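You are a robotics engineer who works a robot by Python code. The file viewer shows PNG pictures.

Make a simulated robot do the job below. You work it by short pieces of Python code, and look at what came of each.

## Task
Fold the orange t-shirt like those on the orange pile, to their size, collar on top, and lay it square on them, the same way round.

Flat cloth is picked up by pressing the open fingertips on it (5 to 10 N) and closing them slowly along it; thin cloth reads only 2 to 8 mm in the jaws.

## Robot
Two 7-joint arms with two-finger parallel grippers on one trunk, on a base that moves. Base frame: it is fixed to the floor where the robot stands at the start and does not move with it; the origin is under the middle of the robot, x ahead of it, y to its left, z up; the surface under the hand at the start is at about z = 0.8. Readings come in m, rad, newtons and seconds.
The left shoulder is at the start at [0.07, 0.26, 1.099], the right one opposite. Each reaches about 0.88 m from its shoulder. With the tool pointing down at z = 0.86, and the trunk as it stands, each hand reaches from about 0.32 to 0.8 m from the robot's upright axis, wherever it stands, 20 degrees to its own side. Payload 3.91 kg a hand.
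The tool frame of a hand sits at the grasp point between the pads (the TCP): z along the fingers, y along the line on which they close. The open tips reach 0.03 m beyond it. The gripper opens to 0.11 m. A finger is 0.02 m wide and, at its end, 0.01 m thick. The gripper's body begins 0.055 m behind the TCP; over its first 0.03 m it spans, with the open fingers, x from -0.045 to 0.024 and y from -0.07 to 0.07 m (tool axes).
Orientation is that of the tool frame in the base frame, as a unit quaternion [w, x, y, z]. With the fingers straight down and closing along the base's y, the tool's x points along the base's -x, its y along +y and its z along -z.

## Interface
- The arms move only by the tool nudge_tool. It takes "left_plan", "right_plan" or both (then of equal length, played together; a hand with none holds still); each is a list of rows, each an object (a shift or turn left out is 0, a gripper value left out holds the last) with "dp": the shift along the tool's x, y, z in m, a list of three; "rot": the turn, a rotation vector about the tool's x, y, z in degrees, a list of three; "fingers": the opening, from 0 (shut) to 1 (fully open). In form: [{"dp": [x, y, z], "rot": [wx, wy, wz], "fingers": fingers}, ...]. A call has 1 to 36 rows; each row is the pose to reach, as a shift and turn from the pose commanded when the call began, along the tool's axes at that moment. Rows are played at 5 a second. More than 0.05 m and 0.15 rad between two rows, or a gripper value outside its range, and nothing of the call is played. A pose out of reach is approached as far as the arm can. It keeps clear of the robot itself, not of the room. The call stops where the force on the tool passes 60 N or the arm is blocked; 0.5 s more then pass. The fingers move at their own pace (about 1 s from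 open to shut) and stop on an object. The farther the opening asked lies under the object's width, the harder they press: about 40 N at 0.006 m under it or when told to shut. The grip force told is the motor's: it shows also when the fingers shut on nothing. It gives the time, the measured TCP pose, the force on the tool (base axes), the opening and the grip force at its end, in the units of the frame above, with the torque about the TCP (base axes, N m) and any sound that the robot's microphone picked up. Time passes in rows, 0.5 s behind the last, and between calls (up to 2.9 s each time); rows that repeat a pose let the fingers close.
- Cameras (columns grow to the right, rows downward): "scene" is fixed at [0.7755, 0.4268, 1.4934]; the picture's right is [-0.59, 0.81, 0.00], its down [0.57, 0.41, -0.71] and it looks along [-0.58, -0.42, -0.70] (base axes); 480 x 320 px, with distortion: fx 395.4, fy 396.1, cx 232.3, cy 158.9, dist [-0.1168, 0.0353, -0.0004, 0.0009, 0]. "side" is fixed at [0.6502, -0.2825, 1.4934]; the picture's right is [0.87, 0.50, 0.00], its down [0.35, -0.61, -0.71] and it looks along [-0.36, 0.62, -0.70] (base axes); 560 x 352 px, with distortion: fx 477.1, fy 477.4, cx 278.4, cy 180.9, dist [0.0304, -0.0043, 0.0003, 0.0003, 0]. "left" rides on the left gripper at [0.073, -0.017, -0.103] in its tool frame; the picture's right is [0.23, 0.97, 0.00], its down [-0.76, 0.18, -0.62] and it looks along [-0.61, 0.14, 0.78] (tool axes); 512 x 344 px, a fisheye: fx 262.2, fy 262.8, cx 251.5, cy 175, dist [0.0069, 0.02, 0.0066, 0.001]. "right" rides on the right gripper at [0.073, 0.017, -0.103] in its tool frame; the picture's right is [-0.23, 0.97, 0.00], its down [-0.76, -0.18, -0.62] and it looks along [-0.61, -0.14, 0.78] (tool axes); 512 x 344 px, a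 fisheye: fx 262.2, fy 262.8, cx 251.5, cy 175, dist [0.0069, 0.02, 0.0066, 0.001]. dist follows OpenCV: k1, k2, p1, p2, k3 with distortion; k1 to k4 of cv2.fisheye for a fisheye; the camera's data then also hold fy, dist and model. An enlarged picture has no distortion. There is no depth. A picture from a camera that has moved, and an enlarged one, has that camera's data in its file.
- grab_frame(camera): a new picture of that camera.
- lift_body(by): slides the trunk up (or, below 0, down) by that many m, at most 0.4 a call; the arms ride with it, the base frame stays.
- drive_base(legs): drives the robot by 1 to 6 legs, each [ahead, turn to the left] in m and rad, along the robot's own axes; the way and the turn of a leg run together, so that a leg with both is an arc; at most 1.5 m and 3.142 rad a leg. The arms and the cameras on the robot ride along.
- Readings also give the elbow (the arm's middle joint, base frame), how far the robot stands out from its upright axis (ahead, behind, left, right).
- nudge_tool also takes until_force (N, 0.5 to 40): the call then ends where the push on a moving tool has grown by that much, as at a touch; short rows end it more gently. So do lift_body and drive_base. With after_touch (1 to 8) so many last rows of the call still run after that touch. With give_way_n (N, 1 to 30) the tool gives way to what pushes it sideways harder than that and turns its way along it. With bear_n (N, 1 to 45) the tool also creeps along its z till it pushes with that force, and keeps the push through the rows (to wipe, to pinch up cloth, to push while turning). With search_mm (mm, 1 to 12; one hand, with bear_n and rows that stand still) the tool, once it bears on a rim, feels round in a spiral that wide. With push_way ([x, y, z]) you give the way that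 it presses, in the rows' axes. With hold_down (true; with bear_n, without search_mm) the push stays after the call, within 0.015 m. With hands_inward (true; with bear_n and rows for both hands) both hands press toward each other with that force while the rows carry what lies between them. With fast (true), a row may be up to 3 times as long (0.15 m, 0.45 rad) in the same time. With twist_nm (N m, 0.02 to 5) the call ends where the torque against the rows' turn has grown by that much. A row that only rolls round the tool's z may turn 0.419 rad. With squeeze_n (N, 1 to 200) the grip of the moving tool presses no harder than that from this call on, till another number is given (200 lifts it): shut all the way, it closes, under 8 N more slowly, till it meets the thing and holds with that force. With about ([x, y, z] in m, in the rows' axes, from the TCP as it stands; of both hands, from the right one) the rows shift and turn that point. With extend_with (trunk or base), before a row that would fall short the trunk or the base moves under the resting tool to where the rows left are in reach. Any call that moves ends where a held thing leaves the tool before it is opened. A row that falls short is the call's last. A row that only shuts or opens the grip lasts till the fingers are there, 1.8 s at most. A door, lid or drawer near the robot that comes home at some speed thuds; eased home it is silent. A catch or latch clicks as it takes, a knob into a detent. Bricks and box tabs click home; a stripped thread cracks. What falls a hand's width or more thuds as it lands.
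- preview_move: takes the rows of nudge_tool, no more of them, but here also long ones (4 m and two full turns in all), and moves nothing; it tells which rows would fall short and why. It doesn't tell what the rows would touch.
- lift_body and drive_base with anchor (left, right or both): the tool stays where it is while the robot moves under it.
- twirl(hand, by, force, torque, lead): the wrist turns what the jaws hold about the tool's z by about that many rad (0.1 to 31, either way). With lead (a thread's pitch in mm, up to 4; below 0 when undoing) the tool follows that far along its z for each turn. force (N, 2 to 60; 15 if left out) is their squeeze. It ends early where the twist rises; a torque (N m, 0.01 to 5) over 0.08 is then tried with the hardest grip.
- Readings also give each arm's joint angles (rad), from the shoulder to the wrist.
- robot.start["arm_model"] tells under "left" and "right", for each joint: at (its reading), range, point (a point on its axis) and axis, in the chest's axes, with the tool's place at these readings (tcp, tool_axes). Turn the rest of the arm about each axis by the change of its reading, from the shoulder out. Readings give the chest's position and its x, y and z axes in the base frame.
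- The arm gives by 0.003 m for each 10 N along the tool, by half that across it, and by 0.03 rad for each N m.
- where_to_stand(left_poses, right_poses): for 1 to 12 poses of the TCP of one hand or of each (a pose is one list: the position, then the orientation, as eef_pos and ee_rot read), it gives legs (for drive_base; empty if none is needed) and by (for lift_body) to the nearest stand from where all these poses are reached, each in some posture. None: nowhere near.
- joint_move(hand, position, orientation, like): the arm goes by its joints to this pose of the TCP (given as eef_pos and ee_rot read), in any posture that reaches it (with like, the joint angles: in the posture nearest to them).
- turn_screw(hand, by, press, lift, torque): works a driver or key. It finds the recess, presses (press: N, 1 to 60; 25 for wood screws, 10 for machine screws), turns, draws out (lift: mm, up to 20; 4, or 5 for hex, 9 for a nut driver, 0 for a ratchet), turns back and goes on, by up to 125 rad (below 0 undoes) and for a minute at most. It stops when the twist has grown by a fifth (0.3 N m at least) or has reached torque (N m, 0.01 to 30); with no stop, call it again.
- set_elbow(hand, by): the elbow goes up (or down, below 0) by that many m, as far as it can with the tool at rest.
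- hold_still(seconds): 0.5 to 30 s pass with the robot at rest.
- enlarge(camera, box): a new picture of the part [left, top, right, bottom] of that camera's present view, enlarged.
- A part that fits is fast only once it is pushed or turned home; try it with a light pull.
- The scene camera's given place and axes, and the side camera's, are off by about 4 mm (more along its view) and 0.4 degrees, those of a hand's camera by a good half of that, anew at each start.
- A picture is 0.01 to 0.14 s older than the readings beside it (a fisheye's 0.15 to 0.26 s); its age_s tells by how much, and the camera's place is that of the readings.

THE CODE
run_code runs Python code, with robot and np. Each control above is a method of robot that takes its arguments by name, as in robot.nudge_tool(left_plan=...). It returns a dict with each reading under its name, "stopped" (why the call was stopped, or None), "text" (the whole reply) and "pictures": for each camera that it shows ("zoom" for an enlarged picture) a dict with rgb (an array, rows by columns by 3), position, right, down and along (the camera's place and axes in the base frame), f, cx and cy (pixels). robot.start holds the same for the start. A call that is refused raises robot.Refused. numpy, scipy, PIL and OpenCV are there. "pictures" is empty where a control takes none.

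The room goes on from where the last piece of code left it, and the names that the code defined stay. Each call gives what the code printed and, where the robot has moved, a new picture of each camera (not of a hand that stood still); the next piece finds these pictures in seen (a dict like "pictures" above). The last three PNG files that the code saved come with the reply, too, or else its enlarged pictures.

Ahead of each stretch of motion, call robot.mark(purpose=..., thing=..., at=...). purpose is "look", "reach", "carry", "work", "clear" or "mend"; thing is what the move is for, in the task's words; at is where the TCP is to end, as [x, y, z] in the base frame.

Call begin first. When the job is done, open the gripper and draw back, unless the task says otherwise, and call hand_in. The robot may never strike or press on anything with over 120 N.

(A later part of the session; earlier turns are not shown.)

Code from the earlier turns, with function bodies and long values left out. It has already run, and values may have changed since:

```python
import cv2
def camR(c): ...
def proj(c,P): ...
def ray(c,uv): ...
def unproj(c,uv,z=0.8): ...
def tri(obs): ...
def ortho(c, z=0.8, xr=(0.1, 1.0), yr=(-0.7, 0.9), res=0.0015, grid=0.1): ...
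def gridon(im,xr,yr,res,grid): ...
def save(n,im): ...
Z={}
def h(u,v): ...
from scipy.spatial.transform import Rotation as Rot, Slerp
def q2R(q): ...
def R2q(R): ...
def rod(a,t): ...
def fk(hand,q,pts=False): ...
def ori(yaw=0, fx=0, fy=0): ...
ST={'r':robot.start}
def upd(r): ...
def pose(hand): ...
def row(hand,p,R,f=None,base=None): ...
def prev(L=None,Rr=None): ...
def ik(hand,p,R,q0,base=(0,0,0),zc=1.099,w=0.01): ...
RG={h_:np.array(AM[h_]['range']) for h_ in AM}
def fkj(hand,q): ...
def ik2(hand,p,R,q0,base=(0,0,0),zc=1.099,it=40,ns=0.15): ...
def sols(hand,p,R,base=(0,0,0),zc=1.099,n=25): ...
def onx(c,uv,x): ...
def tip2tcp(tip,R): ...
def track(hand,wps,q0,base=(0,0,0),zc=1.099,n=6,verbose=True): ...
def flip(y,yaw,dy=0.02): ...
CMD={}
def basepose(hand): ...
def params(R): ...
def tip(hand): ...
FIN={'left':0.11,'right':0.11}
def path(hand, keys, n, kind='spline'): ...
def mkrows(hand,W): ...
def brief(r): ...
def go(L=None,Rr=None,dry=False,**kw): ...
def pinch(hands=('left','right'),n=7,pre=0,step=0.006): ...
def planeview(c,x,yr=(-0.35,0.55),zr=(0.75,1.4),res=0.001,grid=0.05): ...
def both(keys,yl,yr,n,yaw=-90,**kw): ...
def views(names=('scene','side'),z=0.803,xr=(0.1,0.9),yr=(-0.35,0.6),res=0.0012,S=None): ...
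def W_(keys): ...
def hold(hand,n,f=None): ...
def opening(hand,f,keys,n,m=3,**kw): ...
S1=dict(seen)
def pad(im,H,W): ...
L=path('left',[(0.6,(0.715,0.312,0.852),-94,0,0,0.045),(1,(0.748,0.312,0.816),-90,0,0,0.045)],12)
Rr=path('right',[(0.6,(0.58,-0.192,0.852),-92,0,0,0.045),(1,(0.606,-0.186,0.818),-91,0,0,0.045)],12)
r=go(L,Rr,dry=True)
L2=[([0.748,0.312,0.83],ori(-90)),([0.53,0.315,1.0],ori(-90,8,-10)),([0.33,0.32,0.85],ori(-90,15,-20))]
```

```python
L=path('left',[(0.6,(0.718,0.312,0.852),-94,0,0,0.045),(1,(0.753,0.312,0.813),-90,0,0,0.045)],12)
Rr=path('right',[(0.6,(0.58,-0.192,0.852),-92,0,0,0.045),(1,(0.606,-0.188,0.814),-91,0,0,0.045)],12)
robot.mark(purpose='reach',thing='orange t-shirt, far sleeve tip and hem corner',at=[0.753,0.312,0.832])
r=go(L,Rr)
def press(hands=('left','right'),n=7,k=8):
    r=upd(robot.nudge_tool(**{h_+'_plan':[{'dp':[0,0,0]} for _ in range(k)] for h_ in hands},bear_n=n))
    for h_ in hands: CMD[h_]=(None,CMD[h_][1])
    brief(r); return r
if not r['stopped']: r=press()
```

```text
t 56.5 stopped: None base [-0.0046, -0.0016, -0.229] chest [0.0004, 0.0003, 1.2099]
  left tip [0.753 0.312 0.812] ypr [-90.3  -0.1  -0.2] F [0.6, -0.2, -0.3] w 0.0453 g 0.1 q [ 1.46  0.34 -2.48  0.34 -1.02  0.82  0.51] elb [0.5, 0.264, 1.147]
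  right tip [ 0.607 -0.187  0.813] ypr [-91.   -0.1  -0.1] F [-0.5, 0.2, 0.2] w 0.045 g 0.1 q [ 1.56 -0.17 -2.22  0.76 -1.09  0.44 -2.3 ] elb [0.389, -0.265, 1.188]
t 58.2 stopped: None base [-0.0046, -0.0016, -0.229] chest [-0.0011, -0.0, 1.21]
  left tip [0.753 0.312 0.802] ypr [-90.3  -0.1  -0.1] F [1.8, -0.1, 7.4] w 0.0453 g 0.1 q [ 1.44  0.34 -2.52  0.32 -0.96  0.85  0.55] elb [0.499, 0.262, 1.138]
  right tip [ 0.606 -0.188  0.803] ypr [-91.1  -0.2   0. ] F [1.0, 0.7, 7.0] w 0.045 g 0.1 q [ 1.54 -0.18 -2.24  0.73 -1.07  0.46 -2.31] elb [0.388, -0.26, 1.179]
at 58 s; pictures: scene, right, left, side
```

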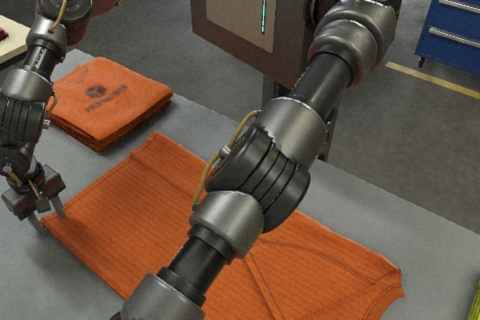

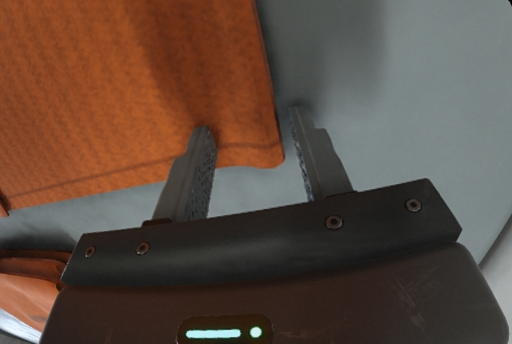

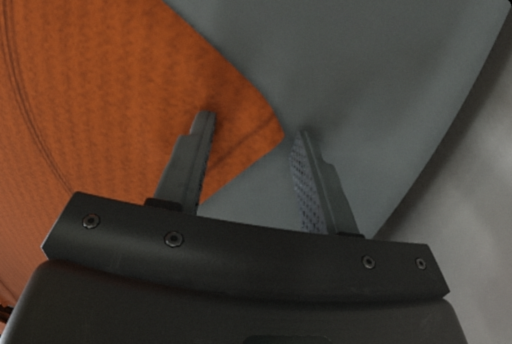

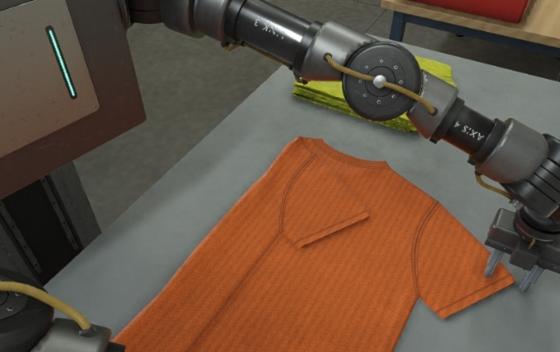

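```python
def pinch2(side,n=7,step=0.0042,k=None):
    # side: {hand: s}; the finger on the tool's s*y side stays where it is (0: both move)
    w0=max(FIN[h_] for h_ in side); k=k or int(np.floor((w0-0.014)/step)); plans={}
    for h_,s in side.items():
        ws=list(np.linspace(FIN[h_],0.014,k+1)[1:])+[0,0,0,0]
        plans[h_+'_plan']=[{'dp':[0,float(s*(FIN[h_]-max(w,0.008))/2),0],'fingers':float(w/0.11)} for w in ws]
    r=upd(robot.nudge_tool(**plans,bear_n=n))
    for h_ in side: CMD[h_]=(None,CMD[h_][1]); FIN[h_]=0.0
    brief(r); return r
print(pose('left')[1][:,1],pose('right')[1][:,1])
r=pinch2({'left':-1,'right':-1})
```

```text
[ 1.    -0.006 -0.001] [ 1.    -0.02  -0.003]
t 60.6 stopped: None base [-0.0046, -0.0016, -0.229] chest [-0.0012, 0.0001, 1.2099]
  left tip [0.735 0.312 0.802] ypr [-90.   -0.   -0.2] F [1.9, 0.5, 7.5] w 0.0037 g 7.0 q [ 1.45  0.43 -2.12  0.43 -1.19  0.48  0.35] elb [0.498, 0.29, 1.152]
  right tip [ 0.588 -0.187  0.803] ypr [-91.    0.2  -0.1] F [0.3, 0.1, 6.0] w 0.005 g 6.9 q [ 1.56 -0.11 -2.16  0.91 -1.08  0.34 -2.24] elb [0.389, -0.287, 1.189]
at 61 s; pictures: scene, right, left, side
```

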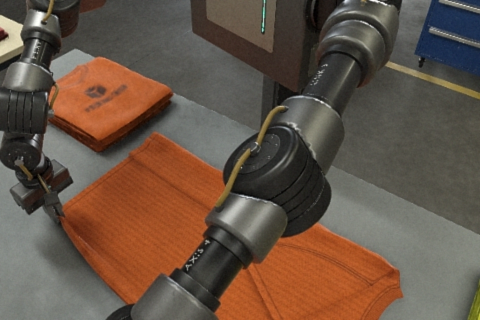

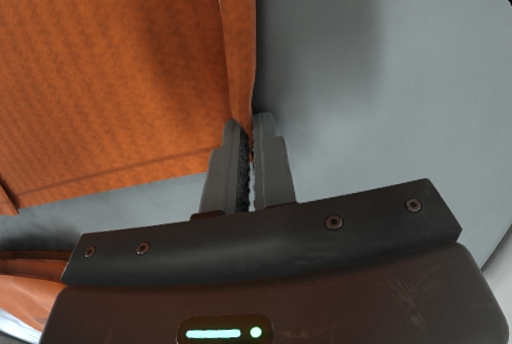

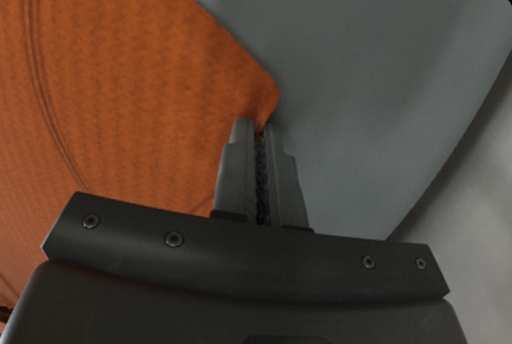

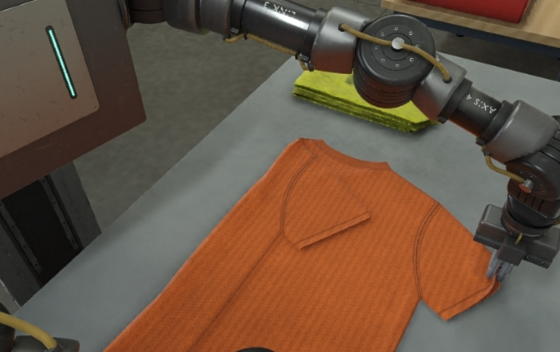

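```python
L=path('left',[(0.25,(0.65,0.313,0.90),-90,3,-3),(0.5,(0.55,0.315,0.972),-90,8,-10),(0.75,(0.45,0.317,0.92),-90,12,-16),(1,(0.362,0.318,0.828),-90,15,-20)],30)
Rr=path('right',[(0.25,(0.568,-0.188,0.84),-91,10,0),(0.5,(0.54,-0.188,0.862),-91,22,0),(0.75,(0.508,-0.187,0.85),-91,32,0),(1,(0.488,-0.187,0.825),-91,38,0)],30)
r=go(L,Rr,dry=True)
if 'short' not in r['text']:
    robot.mark(purpose='work',thing='orange t-shirt: fold the second side in',at=L[-1][0].tolist())
    r=go(L,Rr)
```

```text
left max step [0.022 0.026]
right max step [0.007 0.034]
every row is in reach
t 67.1 stopped: None base [-0.0046, -0.0016, -0.229] chest [0.0003, 0.0002, 1.2101]
  left tip [0.362 0.318 0.824] ypr [-89.8  14.9 -19.9] F [0.5, 0.3, -0.4] w 0.0034 g 7.3 q [ 1.5   1.69 -2.18  2.45 -0.62 -0.42  0.65] elb [0.191, 0.612, 1.194]
  right tip [ 0.487 -0.187  0.821] ypr [-91.1  37.8  -0. ] F [-0.6, 0.6, 0.2] w 0.0031 g 40.1 q [ 1.57  0.16 -2.15  2.02 -1.04 -0.91 -1.54] elb [0.371, -0.387, 1.192]
at 67 s; pictures: scene, right, left, side
```

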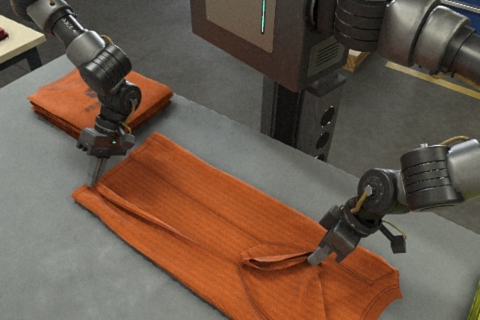

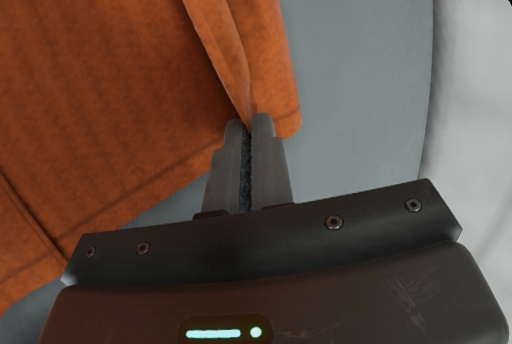

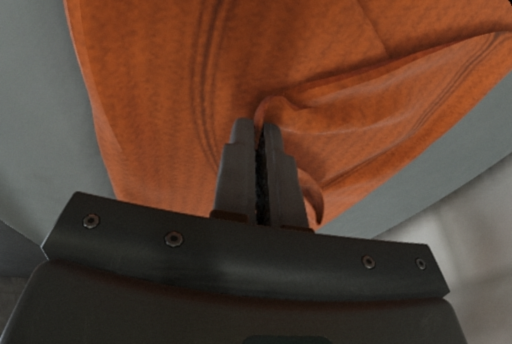

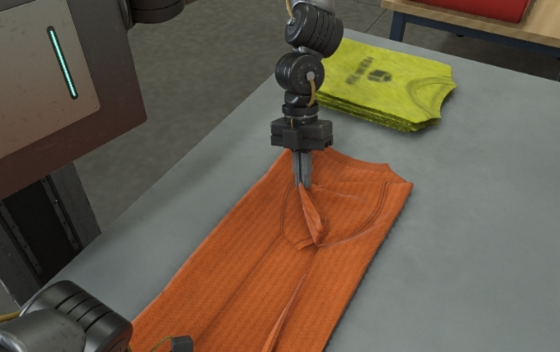

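```python
Z['a']=robot.enlarge(camera='scene',box=[60,120,410,320])['pictures']['zoom']
Z['b']=robot.enlarge(camera='side',box=[200,130,440,330])['pictures']['zoom']
views(res=0.001,xr=(0.18,0.65),yr=(-0.28,0.56),z=0.808)
save('z1.png',cv2.resize(Z['b']['rgb'],None,fx=2,fy=2,interpolation=cv2.INTER_CUBIC))
```

```text
at 67 s; pictures: v0.png, v1.png, z1.png
```

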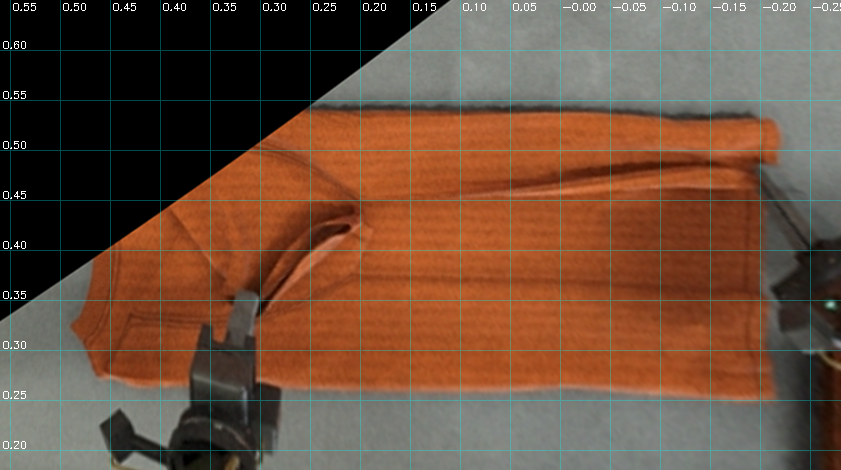

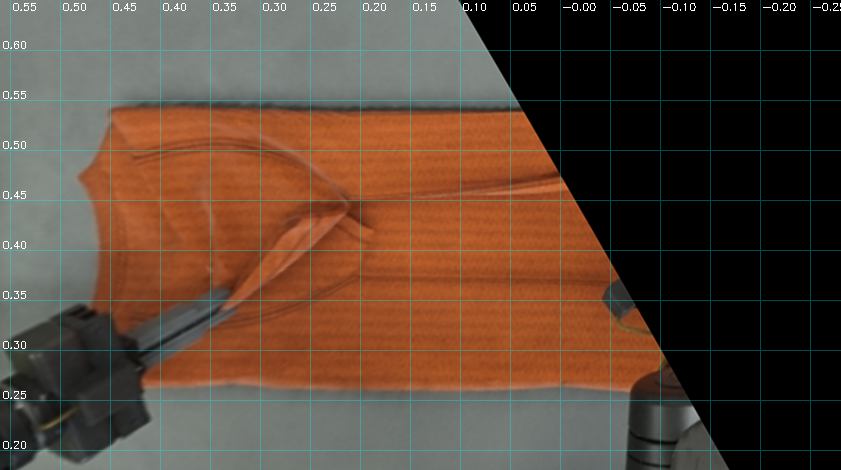

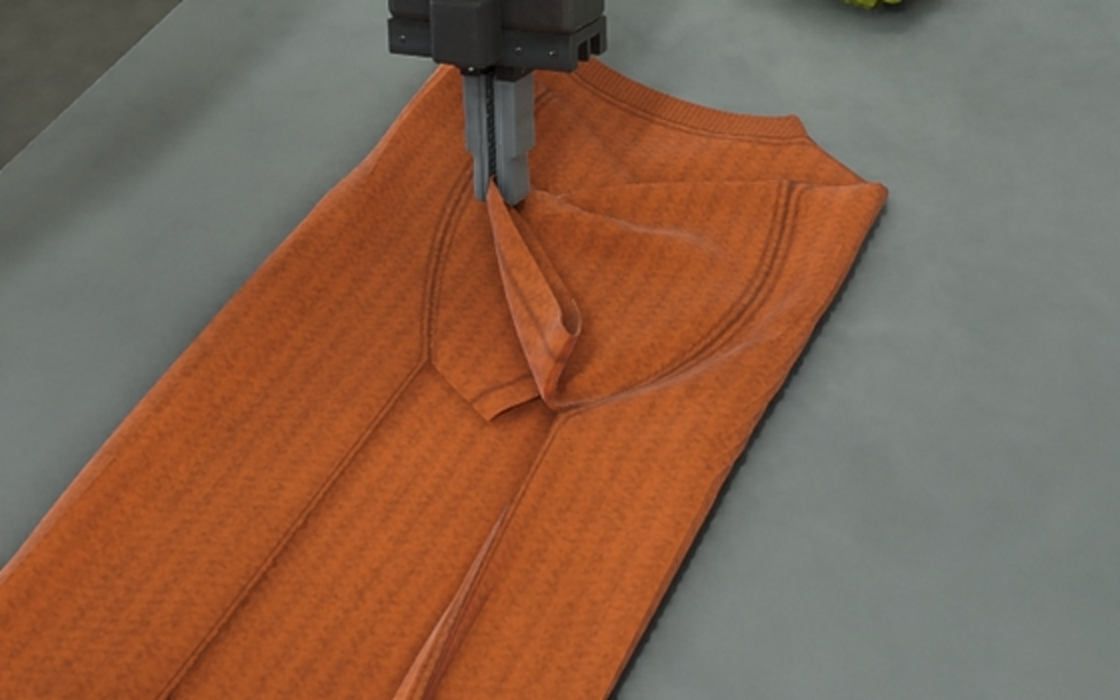

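```python
def release(hand,f,first,keys,n,m=4):
    a=path(hand,[(1,)+first],m); a=[(p,R,f) for p,R,_ in a]
    sv=(ST['r'],dict(CMD),FIN[hand])
    fake=dict(ST['r']); fake[hand+'_eef_pos']=a[-1][0]; fake[hand+'_ee_rot']=R2q(a[-1][1]); ST['r']=fake; CMD.pop(hand,None); FIN[hand]=f
    try: b=path(hand,keys,n)
    finally:
        ST['r']=sv[0]; CMD.clear(); CMD.update(sv[1]); FIN[hand]=sv[2]
    return a+b
L=release('left',0.035,((0.345,0.318,0.83),-90,12,-22),[(0.35,(0.335,0.316,0.865),-92,6,-24),(1,(0.42,0.22,0.93),-115,0,-12,0.05)],12)
Rr=release('right',0.035,((0.470,-0.187,0.83),-91,34,0),[(0.35,(0.44,-0.187,0.862),-85,22,0),(1,(0.37,-0.19,0.90),-55,6,0,0.05)],12)
r=go(L,Rr,dry=True)
if 'short' not in r['text']:
    robot.mark(purpose='clear',thing='orange t-shirt: let go of the second fold',at=L[-1][0].tolist())
    r=go(L,Rr)
```

```text
left max step [0.029 0.087]
right max step [0.012 0.102]
every row is in reach
t 73.4 stopped: None base [-0.0046, -0.0016, -0.229] chest [0.0002, 0.0004, 1.21]
  left tip [0.419 0.22  0.93 ] ypr [-114.9   -0.   -12.1] F [-0.1, 0.1, 0.0] w 0.0505 g 0.1 q [-0.72  2.55  0.07  2.44 -0.27 -0.06  1.03] elb [0.398, 0.389, 1.428]
  right tip [ 0.37  -0.19   0.901] ypr [-54.7   6.    0.1] F [-0.3, 0.2, -0.4] w 0.0502 g 0.0 q [ 1.84  0.21 -2.    2.24 -1.14 -0.12 -2.01] elb [0.355, -0.4, 1.298]
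at 73 s; pictures: scene, right, left, side
```

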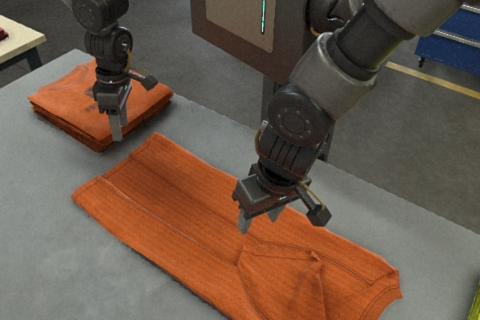

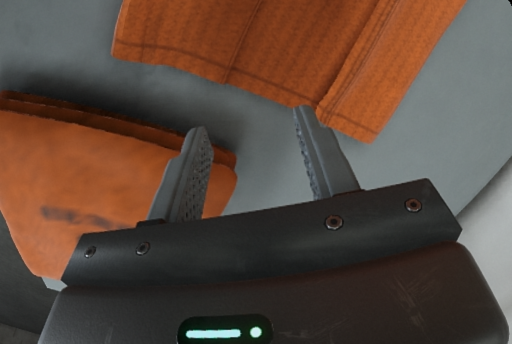

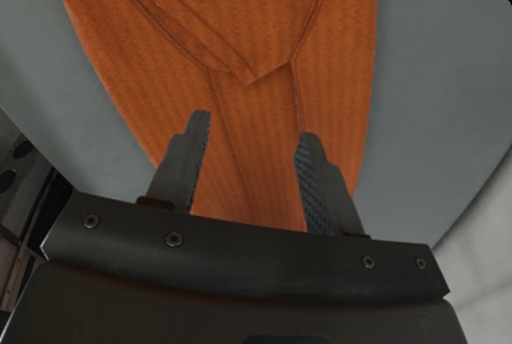

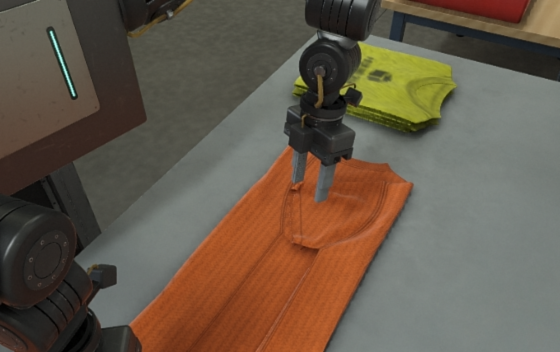

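```python
Z['a']=robot.enlarge(camera='scene',box=[220,200,410,320])['pictures']['zoom']
Z['b']=robot.enlarge(camera='side',box=[250,140,430,270])['pictures']['zoom']
Z['c']=robot.enlarge(camera='scene',box=[60,120,220,240])['pictures']['zoom']
save('z1.png',np.vstack([cv2.resize(Z[k]['rgb'],(960,600),interpolation=cv2.INTER_CUBIC) for k in 'ab']))
save('z2.png',cv2.resize(Z['c']['rgb'],None,fx=2,fy=2,interpolation=cv2.INTER_CUBIC))
save('v0.png',np.hstack([ortho(seen['scene'],z=0.808,xr=(0.2,0.6),yr=(-0.28,0.52),res=0.001,grid=0.05),ortho(seen['right'],z=0.808,xr=(0.2,0.6),yr=(-0.3,-0.05),res=0.001,grid=0.05)]))
```

```text
at 73 s; pictures: z1.png, z2.png, v0.png
```

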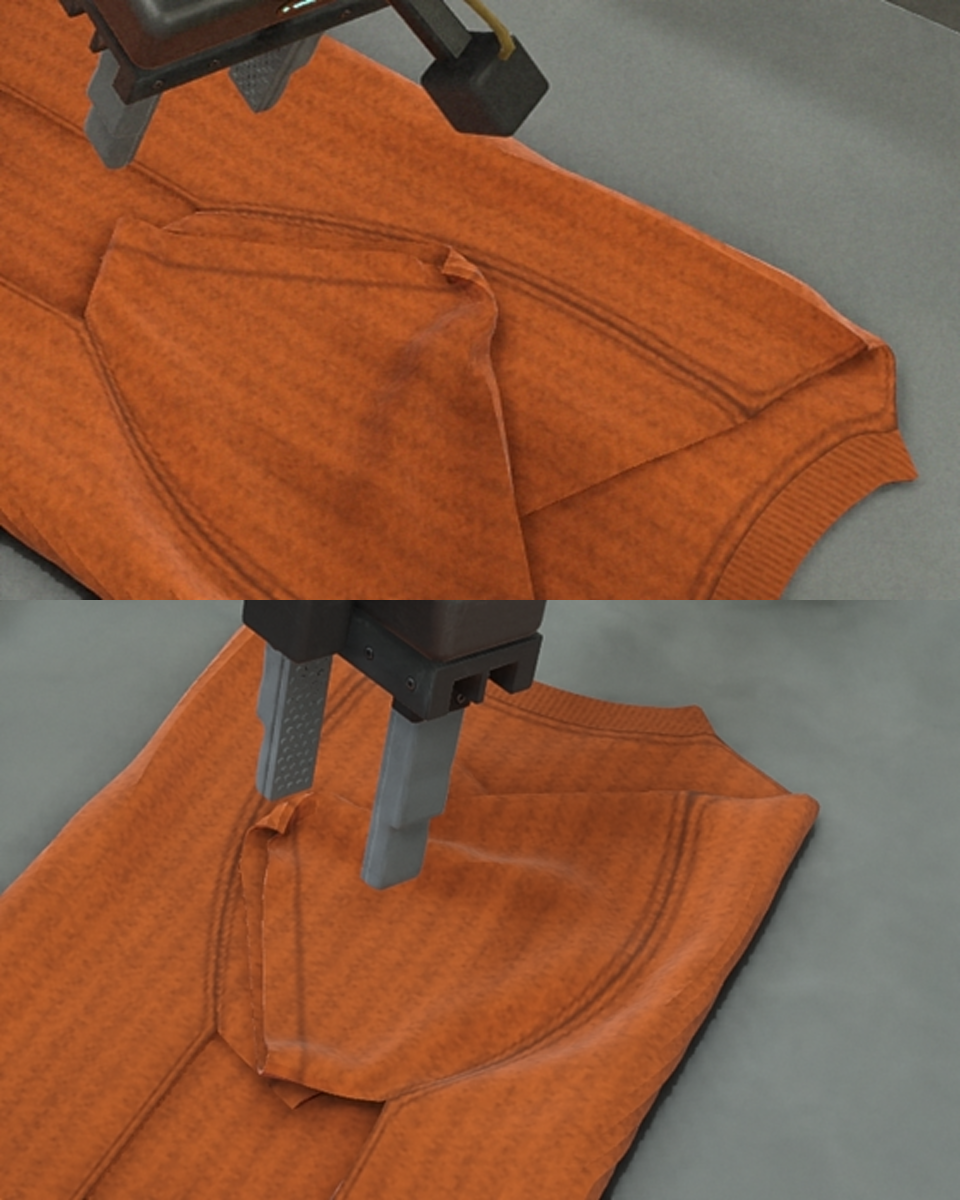

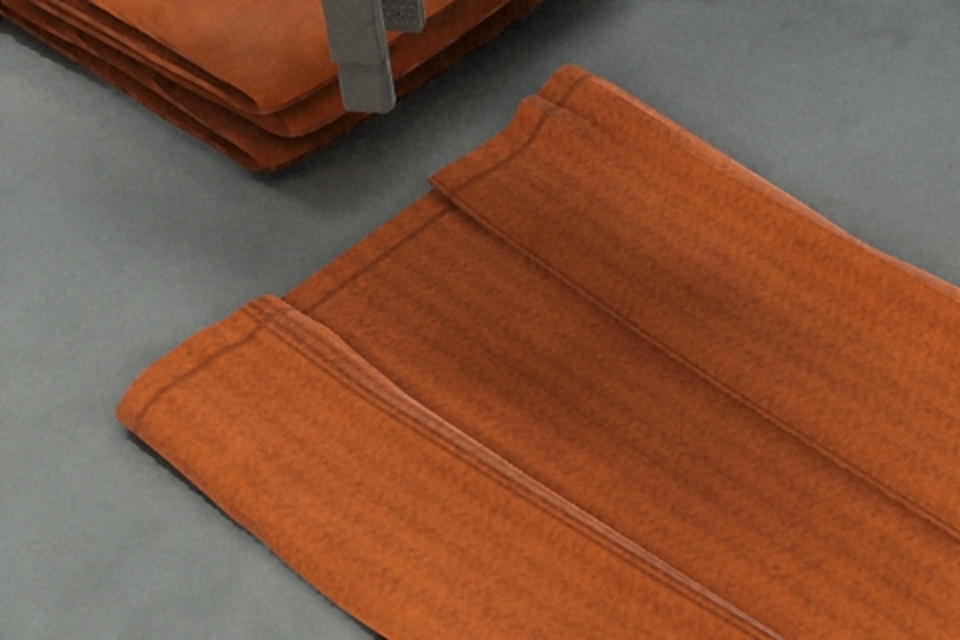

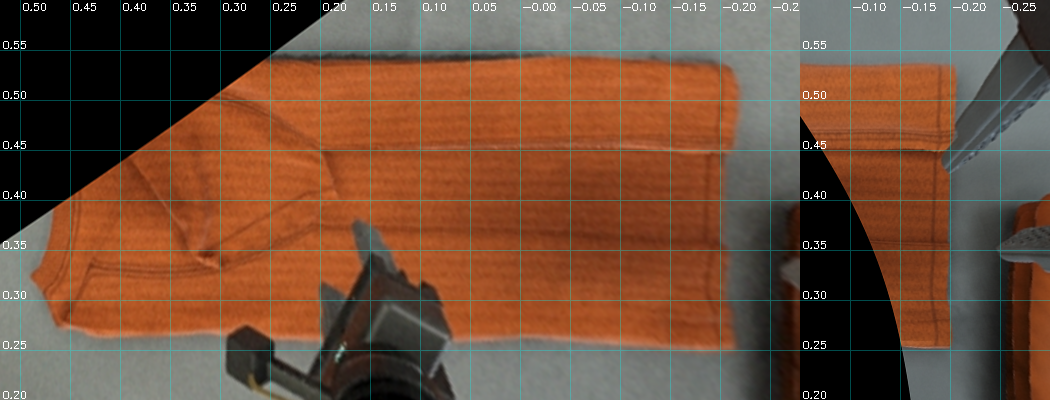

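```python
b=(0,0,-13.1)
for yawL in (-180,0):
    print('left yaw',yawL)
    for o in sols('left',tip2tcp((0.485,-0.17,0.80),ori(yawL)),ori(yawL),b,1.21): print('  ',o[0],round(o[1],2),o[2])
kL=[((0.485,-0.17,0.87),-180,0,0),((0.485,-0.17,0.80),-180,0,0),((0.485,-0.2,1.08),-180,0,-5),((0.485,-0.07,0.96),-180,0,-20),((0.485,0.06,0.84),-180,0,-35),((0.51,0.11,0.80),-180,0,0)]
kR=[((0.315,-0.17,0.87),0,0,0),((0.315,-0.17,0.80),0,0,0),((0.315,-0.2,1.08),0,0,-5),((0.315,-0.07,0.96),0,0,-20),((0.315,0.06,0.84),0,0,-35),((0.29,0.11,0.80),0,0,0)]
track('left',W_(kL),[1.7,0.0,-2.2,1.3,-1.1,0.3,0],b,1.21)
track('right',W_(kR),ST['r']['right_joint angles'],b,1.21);
```

```text
left yaw -180
   [ 1.576 -0.239 -2.081  1.209 -1.089  0.179  0.148] 0.16 [0.453 0.043 1.197]
left yaw 0
   [ 1.66  -0.284 -2.252  1.259 -0.91   0.284 -2.874] 0.12 [0.445 0.031 1.223]
   [ 0.562 -0.314 -0.644  1.356  0.272 -1.997  0.679] 0.01 [0.301 0.059 0.924]
    l [ 0.485 -0.17   0.9  ] err 0.000 marg 0.18 j2 [ 1.74 -0.22 -2.06  1.33 -1.09  0.29  0.23] elb [0.45 0.05 1.26]
    l [ 0.485 -0.17   0.83 ] err 0.000 marg 0.16 j2 [ 1.58 -0.24 -2.1   1.21 -1.07  0.19  0.16] elb [0.45 0.04 1.2 ]
    l [ 0.485 -0.197  1.11 ] err 0.000 marg 0.19 j2 [ 2.18 -0.21 -2.    1.32 -1.06  0.69  0.28] elb [0.4  0.06 1.41]
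    l [ 0.485 -0.06   0.988] err 0.000 marg 0.54 j4 [ 1.92  0.33 -1.99  1.97 -0.83  0.08  0.31] elb [0.49 0.25 1.32]
    l [0.485 0.077 0.865] err 0.000 marg 0.45 j3 [ 1.58  0.84 -2.12  2.07 -0.48 -0.1  -0.29] elb [0.45 0.43 1.2 ]
    l [0.51 0.11 0.83] err 0.000 marg 0.43 j3 [ 1.64  0.49 -2.14  1.88 -1.04 -0.1   0.01] elb [0.5  0.31 1.22]
    r [ 0.315 -0.17   0.9  ] err 0.000 marg 0.17 j7 [ 1.81  0.1  -2.08  2.3  -1.05 -0.12 -2.84] elb [ 0.37 -0.36  1.29]
    r [ 0.315 -0.17   0.83 ] err 0.000 marg 0.07 j7 [ 1.64  0.08 -2.17  2.18 -1.03 -0.27 -2.94] elb [ 0.38 -0.36  1.22]
    r [ 0.315 -0.197  1.11 ] err 0.000 marg 0.15 j7 [ 2.38  0.25 -1.89  2.35 -1.03  0.52 -2.85] elb [ 0.25 -0.39  1.47]
    r [ 0.315 -0.06   0.988] err 0.000 marg 0.01 j2 [ 2.1  -0.39 -1.89  2.01 -1.21  0.41 -2.64] elb [ 0.34 -0.17  1.37]
    r [0.315 0.077 0.865] err 0.157 marg 0.01 j5 [ 1.55 -0.39 -1.85  1.7  -1.46  0.09 -2.83] elb [ 0.38 -0.18  1.19]
    r [0.29 0.11 0.83] err 0.139 marg 0.01 j5 [ 1.23 -0.39 -1.71  1.65 -1.46 -0.32 -2.92] elb [ 0.36 -0.17  1.09]
at 73 s; pictures: none, as the robot has not moved
```

```python
def best(hand,tp,o,b,zc,q0):
    q,e,a,P=ik2(hand,tip2tcp(tp,ori(*o)),ori(*o),q0,b,zc,it=50)
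    m=np.minimum(q-RG[hand][:,0],RG[hand][:,1]-q)
    return '%.3f/%.2fj%d'%(e+a*0.003,m.min(),m.argmin()+1)
qLn=[1.6,0.3,-2.1,1.6,-1.05,0,0.1]; qRn=[1.6,0.0,-2.1,1.8,-1.1,0,-2.3]
for zc in (1.13,1.21):
  for hd in (-13,-5,0,5,10,15,20):
    b=(0,0,hd)
    print(zc,hd,'L hem',best('left',(0.485,-0.17,0.8),(-180,0,0),b,zc,qLn),'top',best('left',(0.485,-0.2,1.08),(-180,0,0),b,zc,qLn),'end',best('left',(0.485,0.06,0.84),(-180,0,-25),b,zc,qLn),
      '| R hem',best('right',(0.315,-0.17,0.8),(0,0,0),b,zc,qRn),'top',best('right',(0.315,-0.2,1.08),(0,0,0),b,zc,qRn),'end0',best('right',(0.315,0.06,0.84),(0,0,0),b,zc,qRn),'end-25',best('right',(0.315,0.06,0.84),(0,0,-25),b,zc,qRn),'regrasp',best('right',(0.29,0.11,0.80),(0,0,0),b,zc,qRn))
```

```text
1.13 -13 L hem 0.000/0.18j2 top 0.000/0.05j2 end 0.000/0.35j4 | R hem 0.000/0.18j7 top 0.000/0.03j7 end0 0.133/0.01j5 end-25 0.232/0.07j5 regrasp 0.177/0.01j5
1.13 -5 L hem 0.000/0.01j2 top 0.101/0.01j5 end 0.000/0.49j4 | R hem 0.000/0.07j4 top 0.000/0.14j4 end0 0.000/0.06j2 end-25 0.189/0.07j5 regrasp 0.139/0.01j5
1.13 0 L hem 0.145/0.01j5 top 0.195/0.01j5 end 0.000/0.58j4 | R hem 0.235/0.01j7 top 0.000/0.06j4 end0 0.000/0.13j2 end-25 0.164/0.07j5 regrasp 0.000/0.01j2
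1.13 5 L hem 0.290/0.16j5 top 0.226/0.01j5 end 0.000/0.62j5 | R hem 0.246/0.01j7 top 0.225/0.01j7 end0 0.000/0.19j2 end-25 0.139/0.07j5 regrasp 0.000/0.04j2
1.13 10 L hem 0.328/0.16j5 top 0.358/0.24j5 end 0.000/0.61j5 | R hem 0.262/0.01j7 top 0.253/0.01j7 end0 0.000/0.26j2 end-25 0.002/0.01j5 regrasp 0.000/0.10j2
1.13 15 L hem 0.364/0.16j5 top 0.392/0.42j5 end 0.000/0.52j2 | R hem 0.277/0.01j7 top 0.367/0.01j7 end0 0.000/0.24j4 end-25 0.000/0.02j2 regrasp 0.000/0.16j2
1.13 20 L hem 0.404/0.16j5 top 0.429/0.42j5 end 0.000/0.40j2 | R hem 0.291/0.01j7 top 0.382/0.01j7 end0 0.000/0.17j4 end-25 0.000/0.10j2 regrasp 0.000/0.22j2
1.21 -13 L hem 0.000/0.16j2 top 0.000/0.09j2 end 0.000/0.45j4 | R hem 0.000/0.07j7 top 0.000/0.13j7 end0 0.036/0.01j5 end-25 0.232/0.07j5 regrasp 0.171/0.01j7
1.21 -5 L hem 0.025/0.01j5 top 0.068/0.01j5 end 0.000/0.57j3 | R hem 0.000/0.20j7 top 0.160/0.01j7 end0 0.000/0.03j2 end-25 0.193/0.07j5 regrasp 0.128/0.01j5
1.21 0 L hem 0.173/0.01j5 top 0.173/0.01j5 end 0.000/0.59j3 | R hem 0.000/0.14j4 top 0.247/0.01j7 end0 0.000/0.10j2 end-25 0.165/0.07j5 regrasp 0.000/0.01j2
1.21 5 L hem 0.305/0.01j5 top 0.324/0.13j5 end 0.000/0.60j3 | R hem 0.000/0.06j4 top 0.305/0.01j7 end0 0.000/0.16j2 end-25 0.141/0.07j5 regrasp 0.000/0.02j2
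1.21 10 L hem 0.343/0.01j5 top 0.363/0.13j5 end 0.000/0.60j2 | R hem 0.182/0.01j7 top 0.353/0.01j7 end0 0.000/0.22j2 end-25 0.034/0.01j5 regrasp 0.000/0.09j2
1.21 15 L hem 0.384/0.01j5 top 0.403/0.13j5 end 0.000/0.49j2 | R hem 0.225/0.01j7 top 0.398/0.01j7 end0 0.000/0.28j2 end-25 0.000/0.01j2 regrasp 0.000/0.15j2
1.21 20 L hem 0.420/0.01j5 top 0.441/0.13j5 end 0.000/0.38j2 | R hem 0.239/0.01j7 top 0.440/0.01j7 end0 0.000/0.26j4 end-25 0.000/0.07j2 regrasp 0.000/0.20j2
at 73 s; pictures: none, as the robot has not moved
```

```python
def maxcross(hand,x,z,o,b,zc,q0,y0,dy):
    q=np.array(q0,float); y=y0; last=None
    q,e,a,P=ik2(hand,tip2tcp((x,y,z),ori(*o)),ori(*o),q,b,zc,it=40)
    for k in range(60):
        q,e,a,P=ik2(hand,tip2tcp((x,y,z),ori(*o)),ori(*o),q,b,zc,it=16)
        if e>0.002 or a>1: break
        last=round(y,3); y+=dy
    return last
for zc in (1.05,1.13,1.21,1.3,1.38,1.43):
  for hd in (-13,8):
    b=(0,0,hd)
    print(zc,hd,'R max y:',[maxcross('right',0.31,z,(-30,0,fy),b,zc,qRn,-0.1,0.01) for z,fy in ((0.8,0),(0.84,-20),(0.96,0),(0.96,20))],
          'L min y:',[maxcross('left',0.49,z,(-150,0,fy),b,zc,qLn,0.05,-0.01) for z,fy in ((0.8,0),(1.08,0),(1.08,-25),(0.96,-25))])
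```

```text
1.05 -13 R max y: [0.05, -0.05, 0.09, 0.18] L min y: [-0.23, -0.2, -0.33, -0.35]
1.05 8 R max y: [None, None, None, None] L min y: [-0.07, -0.04, -0.19, -0.2]
1.13 -13 R max y: [0.04, -0.07, 0.07, 0.16] L min y: [-0.23, -0.21, -0.35, -0.35]
1.13 8 R max y: [None, 0.07, None, None] L min y: [-0.07, -0.05, -0.19, -0.2]
1.21 -13 R max y: [0.05, -0.08, 0.05, 0.15] L min y: [-0.22, -0.22, -0.35, -0.35]
1.21 8 R max y: [0.18, 0.06, None, None] L min y: [-0.06, -0.06, -0.2, -0.19]
1.3 -13 R max y: [0.06, -0.08, 0.04, 0.15] L min y: [-0.2, -0.23, -0.35, -0.35]
1.3 8 R max y: [0.19, 0.05, None, None] L min y: [-0.05, -0.07, -0.2, -0.19]
1.38 -13 R max y: [0.08, -0.07, 0.05, 0.17] L min y: [-0.16, -0.23, -0.35, -0.34]
1.38 8 R max y: [0.19, 0.06, 0.18, None] L min y: [-0.05, -0.07, -0.19, -0.18]
1.43 -13 R max y: [0.05, -0.06, 0.06, 0.18] L min y: [-0.13, -0.23, -0.35, -0.32]
1.43 8 R max y: [0.18, 0.06, 0.18, 0.3] L min y: [0.03, -0.07, -0.19, -0.17]
at 73 s; pictures: none, as the robot has not moved
```

```python
Rr=path('right',[(1,(0.318,-0.168,0.865),-3,0,0,0.044)],10)
r=go(None,Rr,dry=True)
if 'short' not in r['text']:
    robot.mark(purpose='reach',thing='orange t-shirt, hem',at=[0.318,-0.167,0.835])
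    r=go(None,Rr)
    robot.mark(purpose='reach',thing='orange t-shirt, hem',at=[0.486,-0.171,0.835])
    tgt=tip2tcp((0.50,-0.15,0.90),ori(-180))
    try:
        r=upd(robot.joint_move(hand='left',position=tgt.tolist(),orientation=R2q(ori(-180)),like=[1.8,-0.15,-2.06,1.35,-1.1,0.32,0.23]))
        CMD['left']=(tgt,ori(-180)); brief(r)
    except robot.Refused as e: print('refused',e)
```

```text
right max step [0.008 0.11 ]
every row is in reach
t 75.8 stopped: None base [-0.0046, -0.0016, -0.229] chest [0.0003, 0.0004, 1.21]
  left tip [0.419 0.22  0.93 ] ypr [-114.9   -0.   -12.1] F [0.0, 0.4, -0.3] w 0.0505 g 0.0 q [-0.72  2.55  0.07  2.44 -0.27 -0.06  1.03] elb [0.398, 0.39, 1.428]
  right tip [ 0.318 -0.168  0.866] ypr [-3.  -0.  -0.3] F [-0.3, 0.1, -0.3] w 0.045 g 0.0 q [ 1.76  0.11 -2.03  2.28 -1.12 -0.13 -2.79] elb [0.372, -0.368, 1.267]
refused it found no way there; nothing moved
at 76 s; pictures: scene, right, side
```

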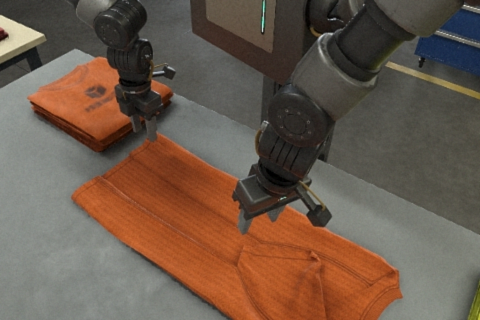

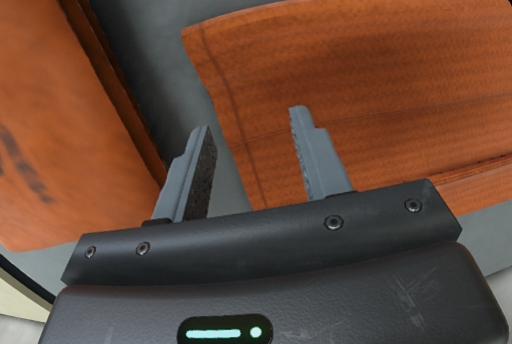

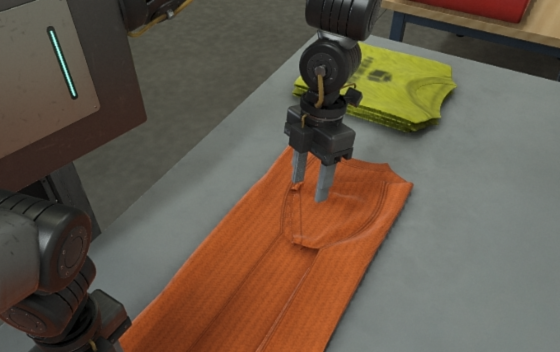

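```python
b=(0,0,-13.1); zc=1.21; Rb=Rot.from_euler('z',b[2],degrees=True).as_matrix()
qc=np.array(ST['r']['left_joint angles'])
def lineinfo(hand,qa,qb):
    T=np.array([Rb@fk(hand,qa+(qb-qa)*t)[0]+[0,0,zc] for t in np.linspace(0,1,21)])
    d=T[-1]-T[0]; s=np.clip((T-T[0])@d/(d@d),0,1); dev=np.linalg.norm(T-T[0]-s[:,None]*d,axis=1).max()
    return round(dev,3),round(min(T[0,2],T[-1,2])-T[:,2].min(),3),round(T[:,2].min(),3)
for tp,yaw in (((0.50,-0.15,0.90),-180),((0.52,-0.05,0.92),-160),((0.52,0.05,0.93),-150),((0.50,0.15,0.93),-130),((0.52,0.22,0.93),-120),((0.56,0.2,0.93),-120)):
    q,e,a,P=ik2('left',tip2tcp(tp,ori(yaw)),ori(yaw),[1.8,0.5,-2.1,1.8,-1.1,0.1,0.5],b,zc)
    print(tp,yaw,q.round(2),round(e,4),lineinfo('left',qc,q))
```

```text
(0.5, -0.15, 0.9) -180 [ 1.83 -0.17 -2.08  1.4  -1.06  0.34  0.24] 0.0 (np.float64(0.16), np.float64(0.111), np.float64(0.819))
(0.52, -0.05, 0.92) -160 [ 1.91  0.09 -2.12  1.68 -1.02  0.29  0.58] 0.0 (np.float64(0.146), np.float64(0.092), np.float64(0.858))
(0.52, 0.05, 0.93) -150 [ 1.96  0.34 -2.14  1.91 -1.04  0.21  0.7 ] 0.0 (np.float64(0.142), np.float64(0.08), np.float64(0.88))
(0.5, 0.15, 0.93) -130 [ 2.    0.61 -2.18  2.12 -1.09  0.12  0.96] 0.0 (np.float64(0.145), np.float64(0.067), np.float64(0.892))
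(0.52, 0.22, 0.93) -120 [ 2.02  0.79 -2.22  2.08 -1.15  0.13  0.92] 0.0 (np.float64(0.168), np.float64(0.075), np.float64(0.885))
(0.56, 0.2, 0.93) -120 [ 1.99  0.71 -2.21  1.91 -1.13  0.18  0.84] 0.0 (np.float64(0.176), np.float64(0.09), np.float64(0.869))
at 76 s; pictures: none, as the robot has not moved
```

```python
for tp in ((0.50,-0.13,0.98),(0.50,-0.13,1.02),(0.50,-0.05,0.98),(0.50,-0.05,1.02),(0.48,0.05,0.96),(0.48,0.05,0.99),(0.46,0.1,0.96),(0.44,0.1,0.94)):
  for yaw in (-170,):
    q,e,a,P=ik2('left',tip2tcp(tp,ori(yaw)),ori(yaw),[1.8,0.5,-2.1,1.8,-1.1,0.1,0.5],b,zc)
    print(tp,yaw,q.round(2),round(e,4),[float(v) for v in lineinfo('left',qc,q)])
```

```text
(0.5, -0.13, 0.98) -170 [ 2.02 -0.1  -2.07  1.52 -1.05  0.47  0.46] 0.0 [0.144, 0.08, 0.88]
(0.5, -0.13, 1.02) -170 [ 2.11 -0.1  -2.07  1.51 -1.04  0.56  0.46] 0.0 [0.142, 0.059, 0.901]
(0.5, -0.05, 0.98) -170 [ 2.06  0.1  -2.09  1.78 -1.02  0.38  0.49] 0.0 [0.132, 0.056, 0.904]
(0.5, -0.05, 1.02) -170 [ 2.15  0.1  -2.09  1.77 -1.02  0.47  0.49] 0.0 [0.13, 0.036, 0.924]
(0.48, 0.05, 0.96) -170 [ 2.06  0.34 -2.13  2.07 -1.03  0.23  0.5 ] 0.0 [0.125, 0.044, 0.915]
(0.48, 0.05, 0.99) -170 [ 2.13  0.35 -2.12  2.08 -1.02  0.3   0.5 ] 0.0 [0.123, 0.028, 0.932]
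(0.46, 0.1, 0.96) -170 [ 2.08  0.47 -2.14  2.23 -1.05  0.17  0.5 ] 0.0 [0.122, 0.034, 0.925]
(0.44, 0.1, 0.94) -170 [ 2.03  0.45 -2.14  2.29 -1.04  0.09  0.57] 0.0 [0.119, 0.04, 0.92]
at 76 s; pictures: none, as the robot has not moved
```

```python
tgt=tip2tcp((0.48,0.05,0.975),ori(-170))
try:
    r=upd(robot.joint_move(hand='left',position=tgt.tolist(),orientation=R2q(ori(-170)),like=[2.09,0.34,-2.13,2.07,-1.03,0.26,0.5]))
    CMD['left']=(tgt,ori(-170)); brief(r)
    L=path('left',[(0.6,(0.487,-0.10,0.905),-177,0,0,0.044),(1,(0.487,-0.171,0.85),-181,0,0,0.044)],12)
    r=go(L,None,dry=True)
    if 'short' not in r['text']: r=go(L,None)
except robot.Refused as e: print('refused',e)
```

```text
refused it found no way there; nothing moved
at 76 s; pictures: scene, side
```

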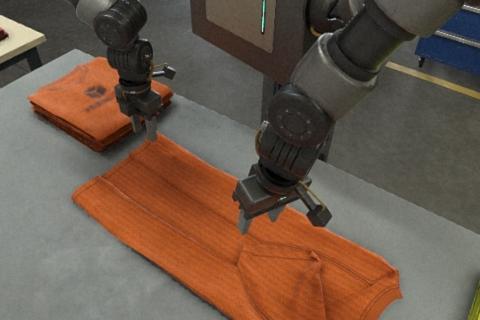

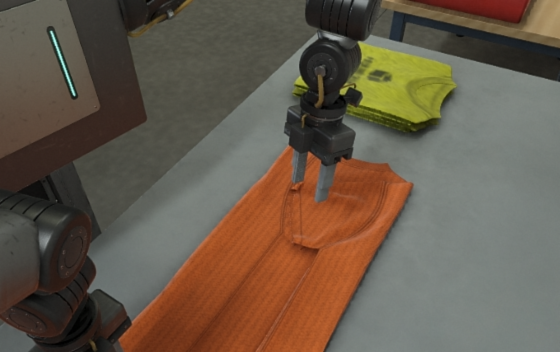

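```python
q,e,a,P=ik2('left',tgt,ori(-170),[1.8,0.5,-2.1,1.8,-1.1,0.1,0.5],b,zc)
for t in np.linspace(0,1,9):
    T,A,J,P=fkj('left',qc+(q-qc)*t); print(round(t,2),T,'z',A[:,2],'wrist',P[5],'elb',P[3])
print(prev([(tgt,ori(-170)),(tip2tcp((0.487,-0.171,0.85),ori(-181)),ori(-181))])['text'])
print(prev([(tip2tcp((0.5,0.25,0.93),ori(-150)),ori(-150))])['text'])
```

```text
0.0 [ 0.357  0.314 -0.25 ] z [ 0.049 -0.205 -0.977] wrist [ 0.348  0.353 -0.065] elb [0.3   0.469 0.218]
0.12 [ 0.366  0.407 -0.22 ] z [ 0.235 -0.202 -0.951] wrist [ 0.321  0.445 -0.039] elb [0.184 0.552 0.214]
0.25 [ 0.353  0.437 -0.234] z [ 0.334 -0.305 -0.892] wrist [ 0.29   0.495 -0.064] elb [0.099 0.61  0.144]
0.38 [ 0.359  0.399 -0.267] z [ 0.353 -0.489 -0.798] wrist [ 0.292  0.492 -0.116] elb [0.079 0.637 0.042]
0.5 [ 0.382  0.313 -0.286] z [ 0.267 -0.674 -0.689] wrist [ 0.331  0.442 -0.155] elb [ 0.128  0.632 -0.046]
0.62 [ 0.4    0.216 -0.279] z [ 0.079 -0.763 -0.641] wrist [ 0.385  0.361 -0.157] elb [ 0.224  0.597 -0.081]
0.75 [ 0.405  0.145 -0.262] z [-0.114 -0.681 -0.724] wrist [ 0.427  0.274 -0.125] elb [ 0.326  0.536 -0.047]
0.88 [ 0.416  0.124 -0.245] z [-0.164 -0.408 -0.898] wrist [ 0.448  0.202 -0.075] elb [0.392 0.456 0.047]
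1.0 [ 0.456  0.157 -0.205] z [-0. -0. -1.] wrist [ 0.456  0.157 -0.015] elb [0.394 0.363 0.168]
left hand would fall short: row 1, 2 (row 1: joint 1, 2 at its end (1 is at the shoulder); short by 0.06 m and 0.297 rad; another posture of the arm reaches the last pose; with extend_with the robot looks for a place from which the rows are in reach)
every row is in reach
at 76 s; pictures: scene, side
```

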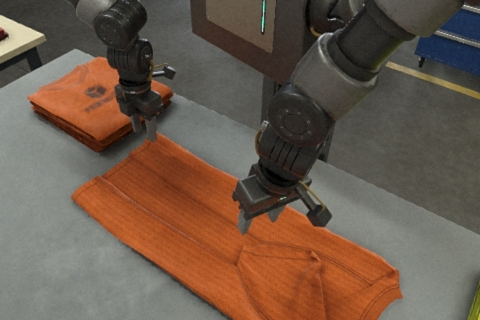

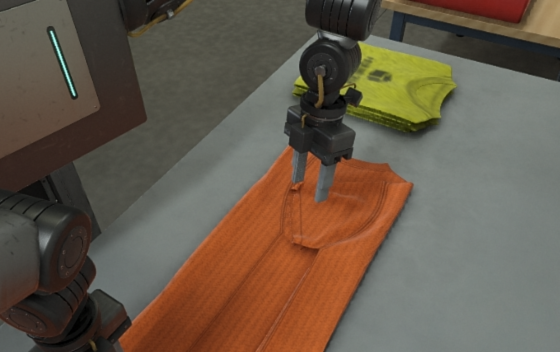

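```python
done=False
cands=[((0.50,-0.15,0.92),-180,False),((0.50,-0.12,1.0),-180,False),((0.50,-0.08,1.05),-170,True),((0.50,0.05,1.03),-150,True),((0.50,0.05,1.08),-150,True),((0.52,0.12,1.03),-130,True),((0.55,0.2,1.0),-120,True),((0.55,0.2,1.06),-120,True)]
for tp,yaw,lk in cands:
    tgt=tip2tcp(tp,ori(yaw)); q,e,a,P=ik2('left',tgt,ori(yaw),[1.8,0.5,-2.1,1.8,-1.1,0.1,0.5],b,zc)
    try:
        kw={'like':q.tolist()} if lk else {}
        r=upd(robot.joint_move(hand='left',position=tgt.tolist(),orientation=R2q(ori(yaw)),**kw))
        CMD['left']=(tgt,ori(yaw)); print('ok',tp,yaw); brief(r); done=True; break
    except robot.Refused as e_: print(tp,yaw,'refused',e_)
```

```text
(0.5, -0.15, 0.92) -180 refused it found no way there; nothing moved
(0.5, -0.12, 1.0) -180 refused it found no way there; nothing moved
(0.5, -0.08, 1.05) -170 refused it found no way there; nothing moved
(0.5, 0.05, 1.03) -150 refused it found no way there; nothing moved
(0.5, 0.05, 1.08) -150 refused it found no way there; nothing moved
(0.52, 0.12, 1.03) -130 refused it found no way there; nothing moved
(0.55, 0.2, 1.0) -120 refused it found no way there; nothing moved
(0.55, 0.2, 1.06) -120 refused it found no way there; nothing moved
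at 76 s; pictures: scene, side
```

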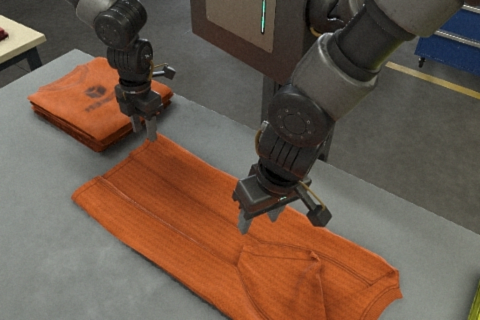

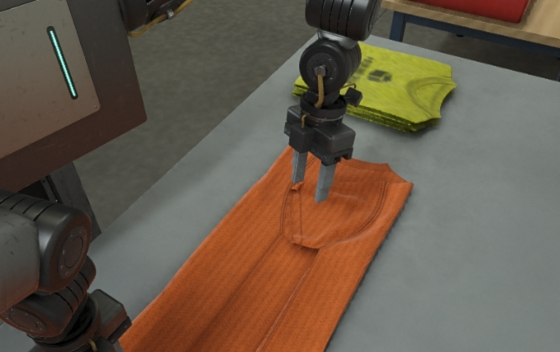

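```python
L=path('left',[(1,(0.53,0.21,1.01),-135,0,0,0.044)],8)
r=go(L,None,dry=True)
if 'short' not in r['text']:
    robot.mark(purpose='reach',thing='orange t-shirt, hem',at=[0.486,-0.171,0.835])
    r=go(L,None)
    qc=np.array(ST['r']['left_joint angles'])
    for tp,yaw,lk in [((0.50,-0.15,0.91),-180,True),((0.50,-0.10,0.96),-175,True),((0.50,0.0,0.96),-165,True),((0.50,0.05,1.0),-160,True),((0.52,0.12,1.0),-150,True)]:
        tgt=tip2tcp(tp,ori(yaw)); q,e,a,P=ik2('left',tgt,ori(yaw),[1.8,0.5,-2.1,1.8,-1.1,0.1,0.5],b,zc)
        try:
            r=upd(robot.joint_move(hand='left',position=tgt.tolist(),orientation=R2q(ori(yaw)),like=q.tolist()))
            CMD['left']=(tgt,ori(yaw)); print('ok',tp,yaw); brief(r); break
        except robot.Refused as e_: print(tp,yaw,'refused',e_,[float(v) for v in lineinfo('left',qc,q)])
```

```text
left max step [0.021 0.061]
every row is in reach
t 77.6 stopped: None base [-0.0046, -0.0016, -0.229] chest [0.0006, -0.0001, 1.2093]
  left tip [0.53 0.21 1.01] ypr [-134.8   -0.2   -0.2] F [0.2, 0.1, -0.3] w 0.0456 g 0.0 q [-0.74  2.55  0.56  2.07 -0.87  0.38  0.71] elb [0.402, 0.378, 1.43]
  right tip [ 0.319 -0.168  0.865] ypr [-3.1 -0.  -0.3] F [-0.1, 0.1, -0.4] w 0.045 g 0.0 q [ 1.76  0.11 -2.02  2.28 -1.12 -0.13 -2.79] elb [0.372, -0.368, 1.267]
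(0.5, -0.15, 0.91) -180 refused it found no way there; nothing moved [0.226, 0.084, 0.856]
(0.5, -0.1, 0.96) -175 refused it found no way there; nothing moved [0.207, 0.081, 0.909]
(0.5, 0.0, 0.96) -165 refused it found no way there; nothing moved [0.202, 0.063, 0.927]
(0.5, 0.05, 1.0) -160 refused it found no way there; nothing moved [0.199, 0.075, 0.955]
(0.52, 0.12, 1.0) -150 refused it found no way there; nothing moved [0.214, 0.08, 0.95]
at 78 s; pictures: scene, left, side
```

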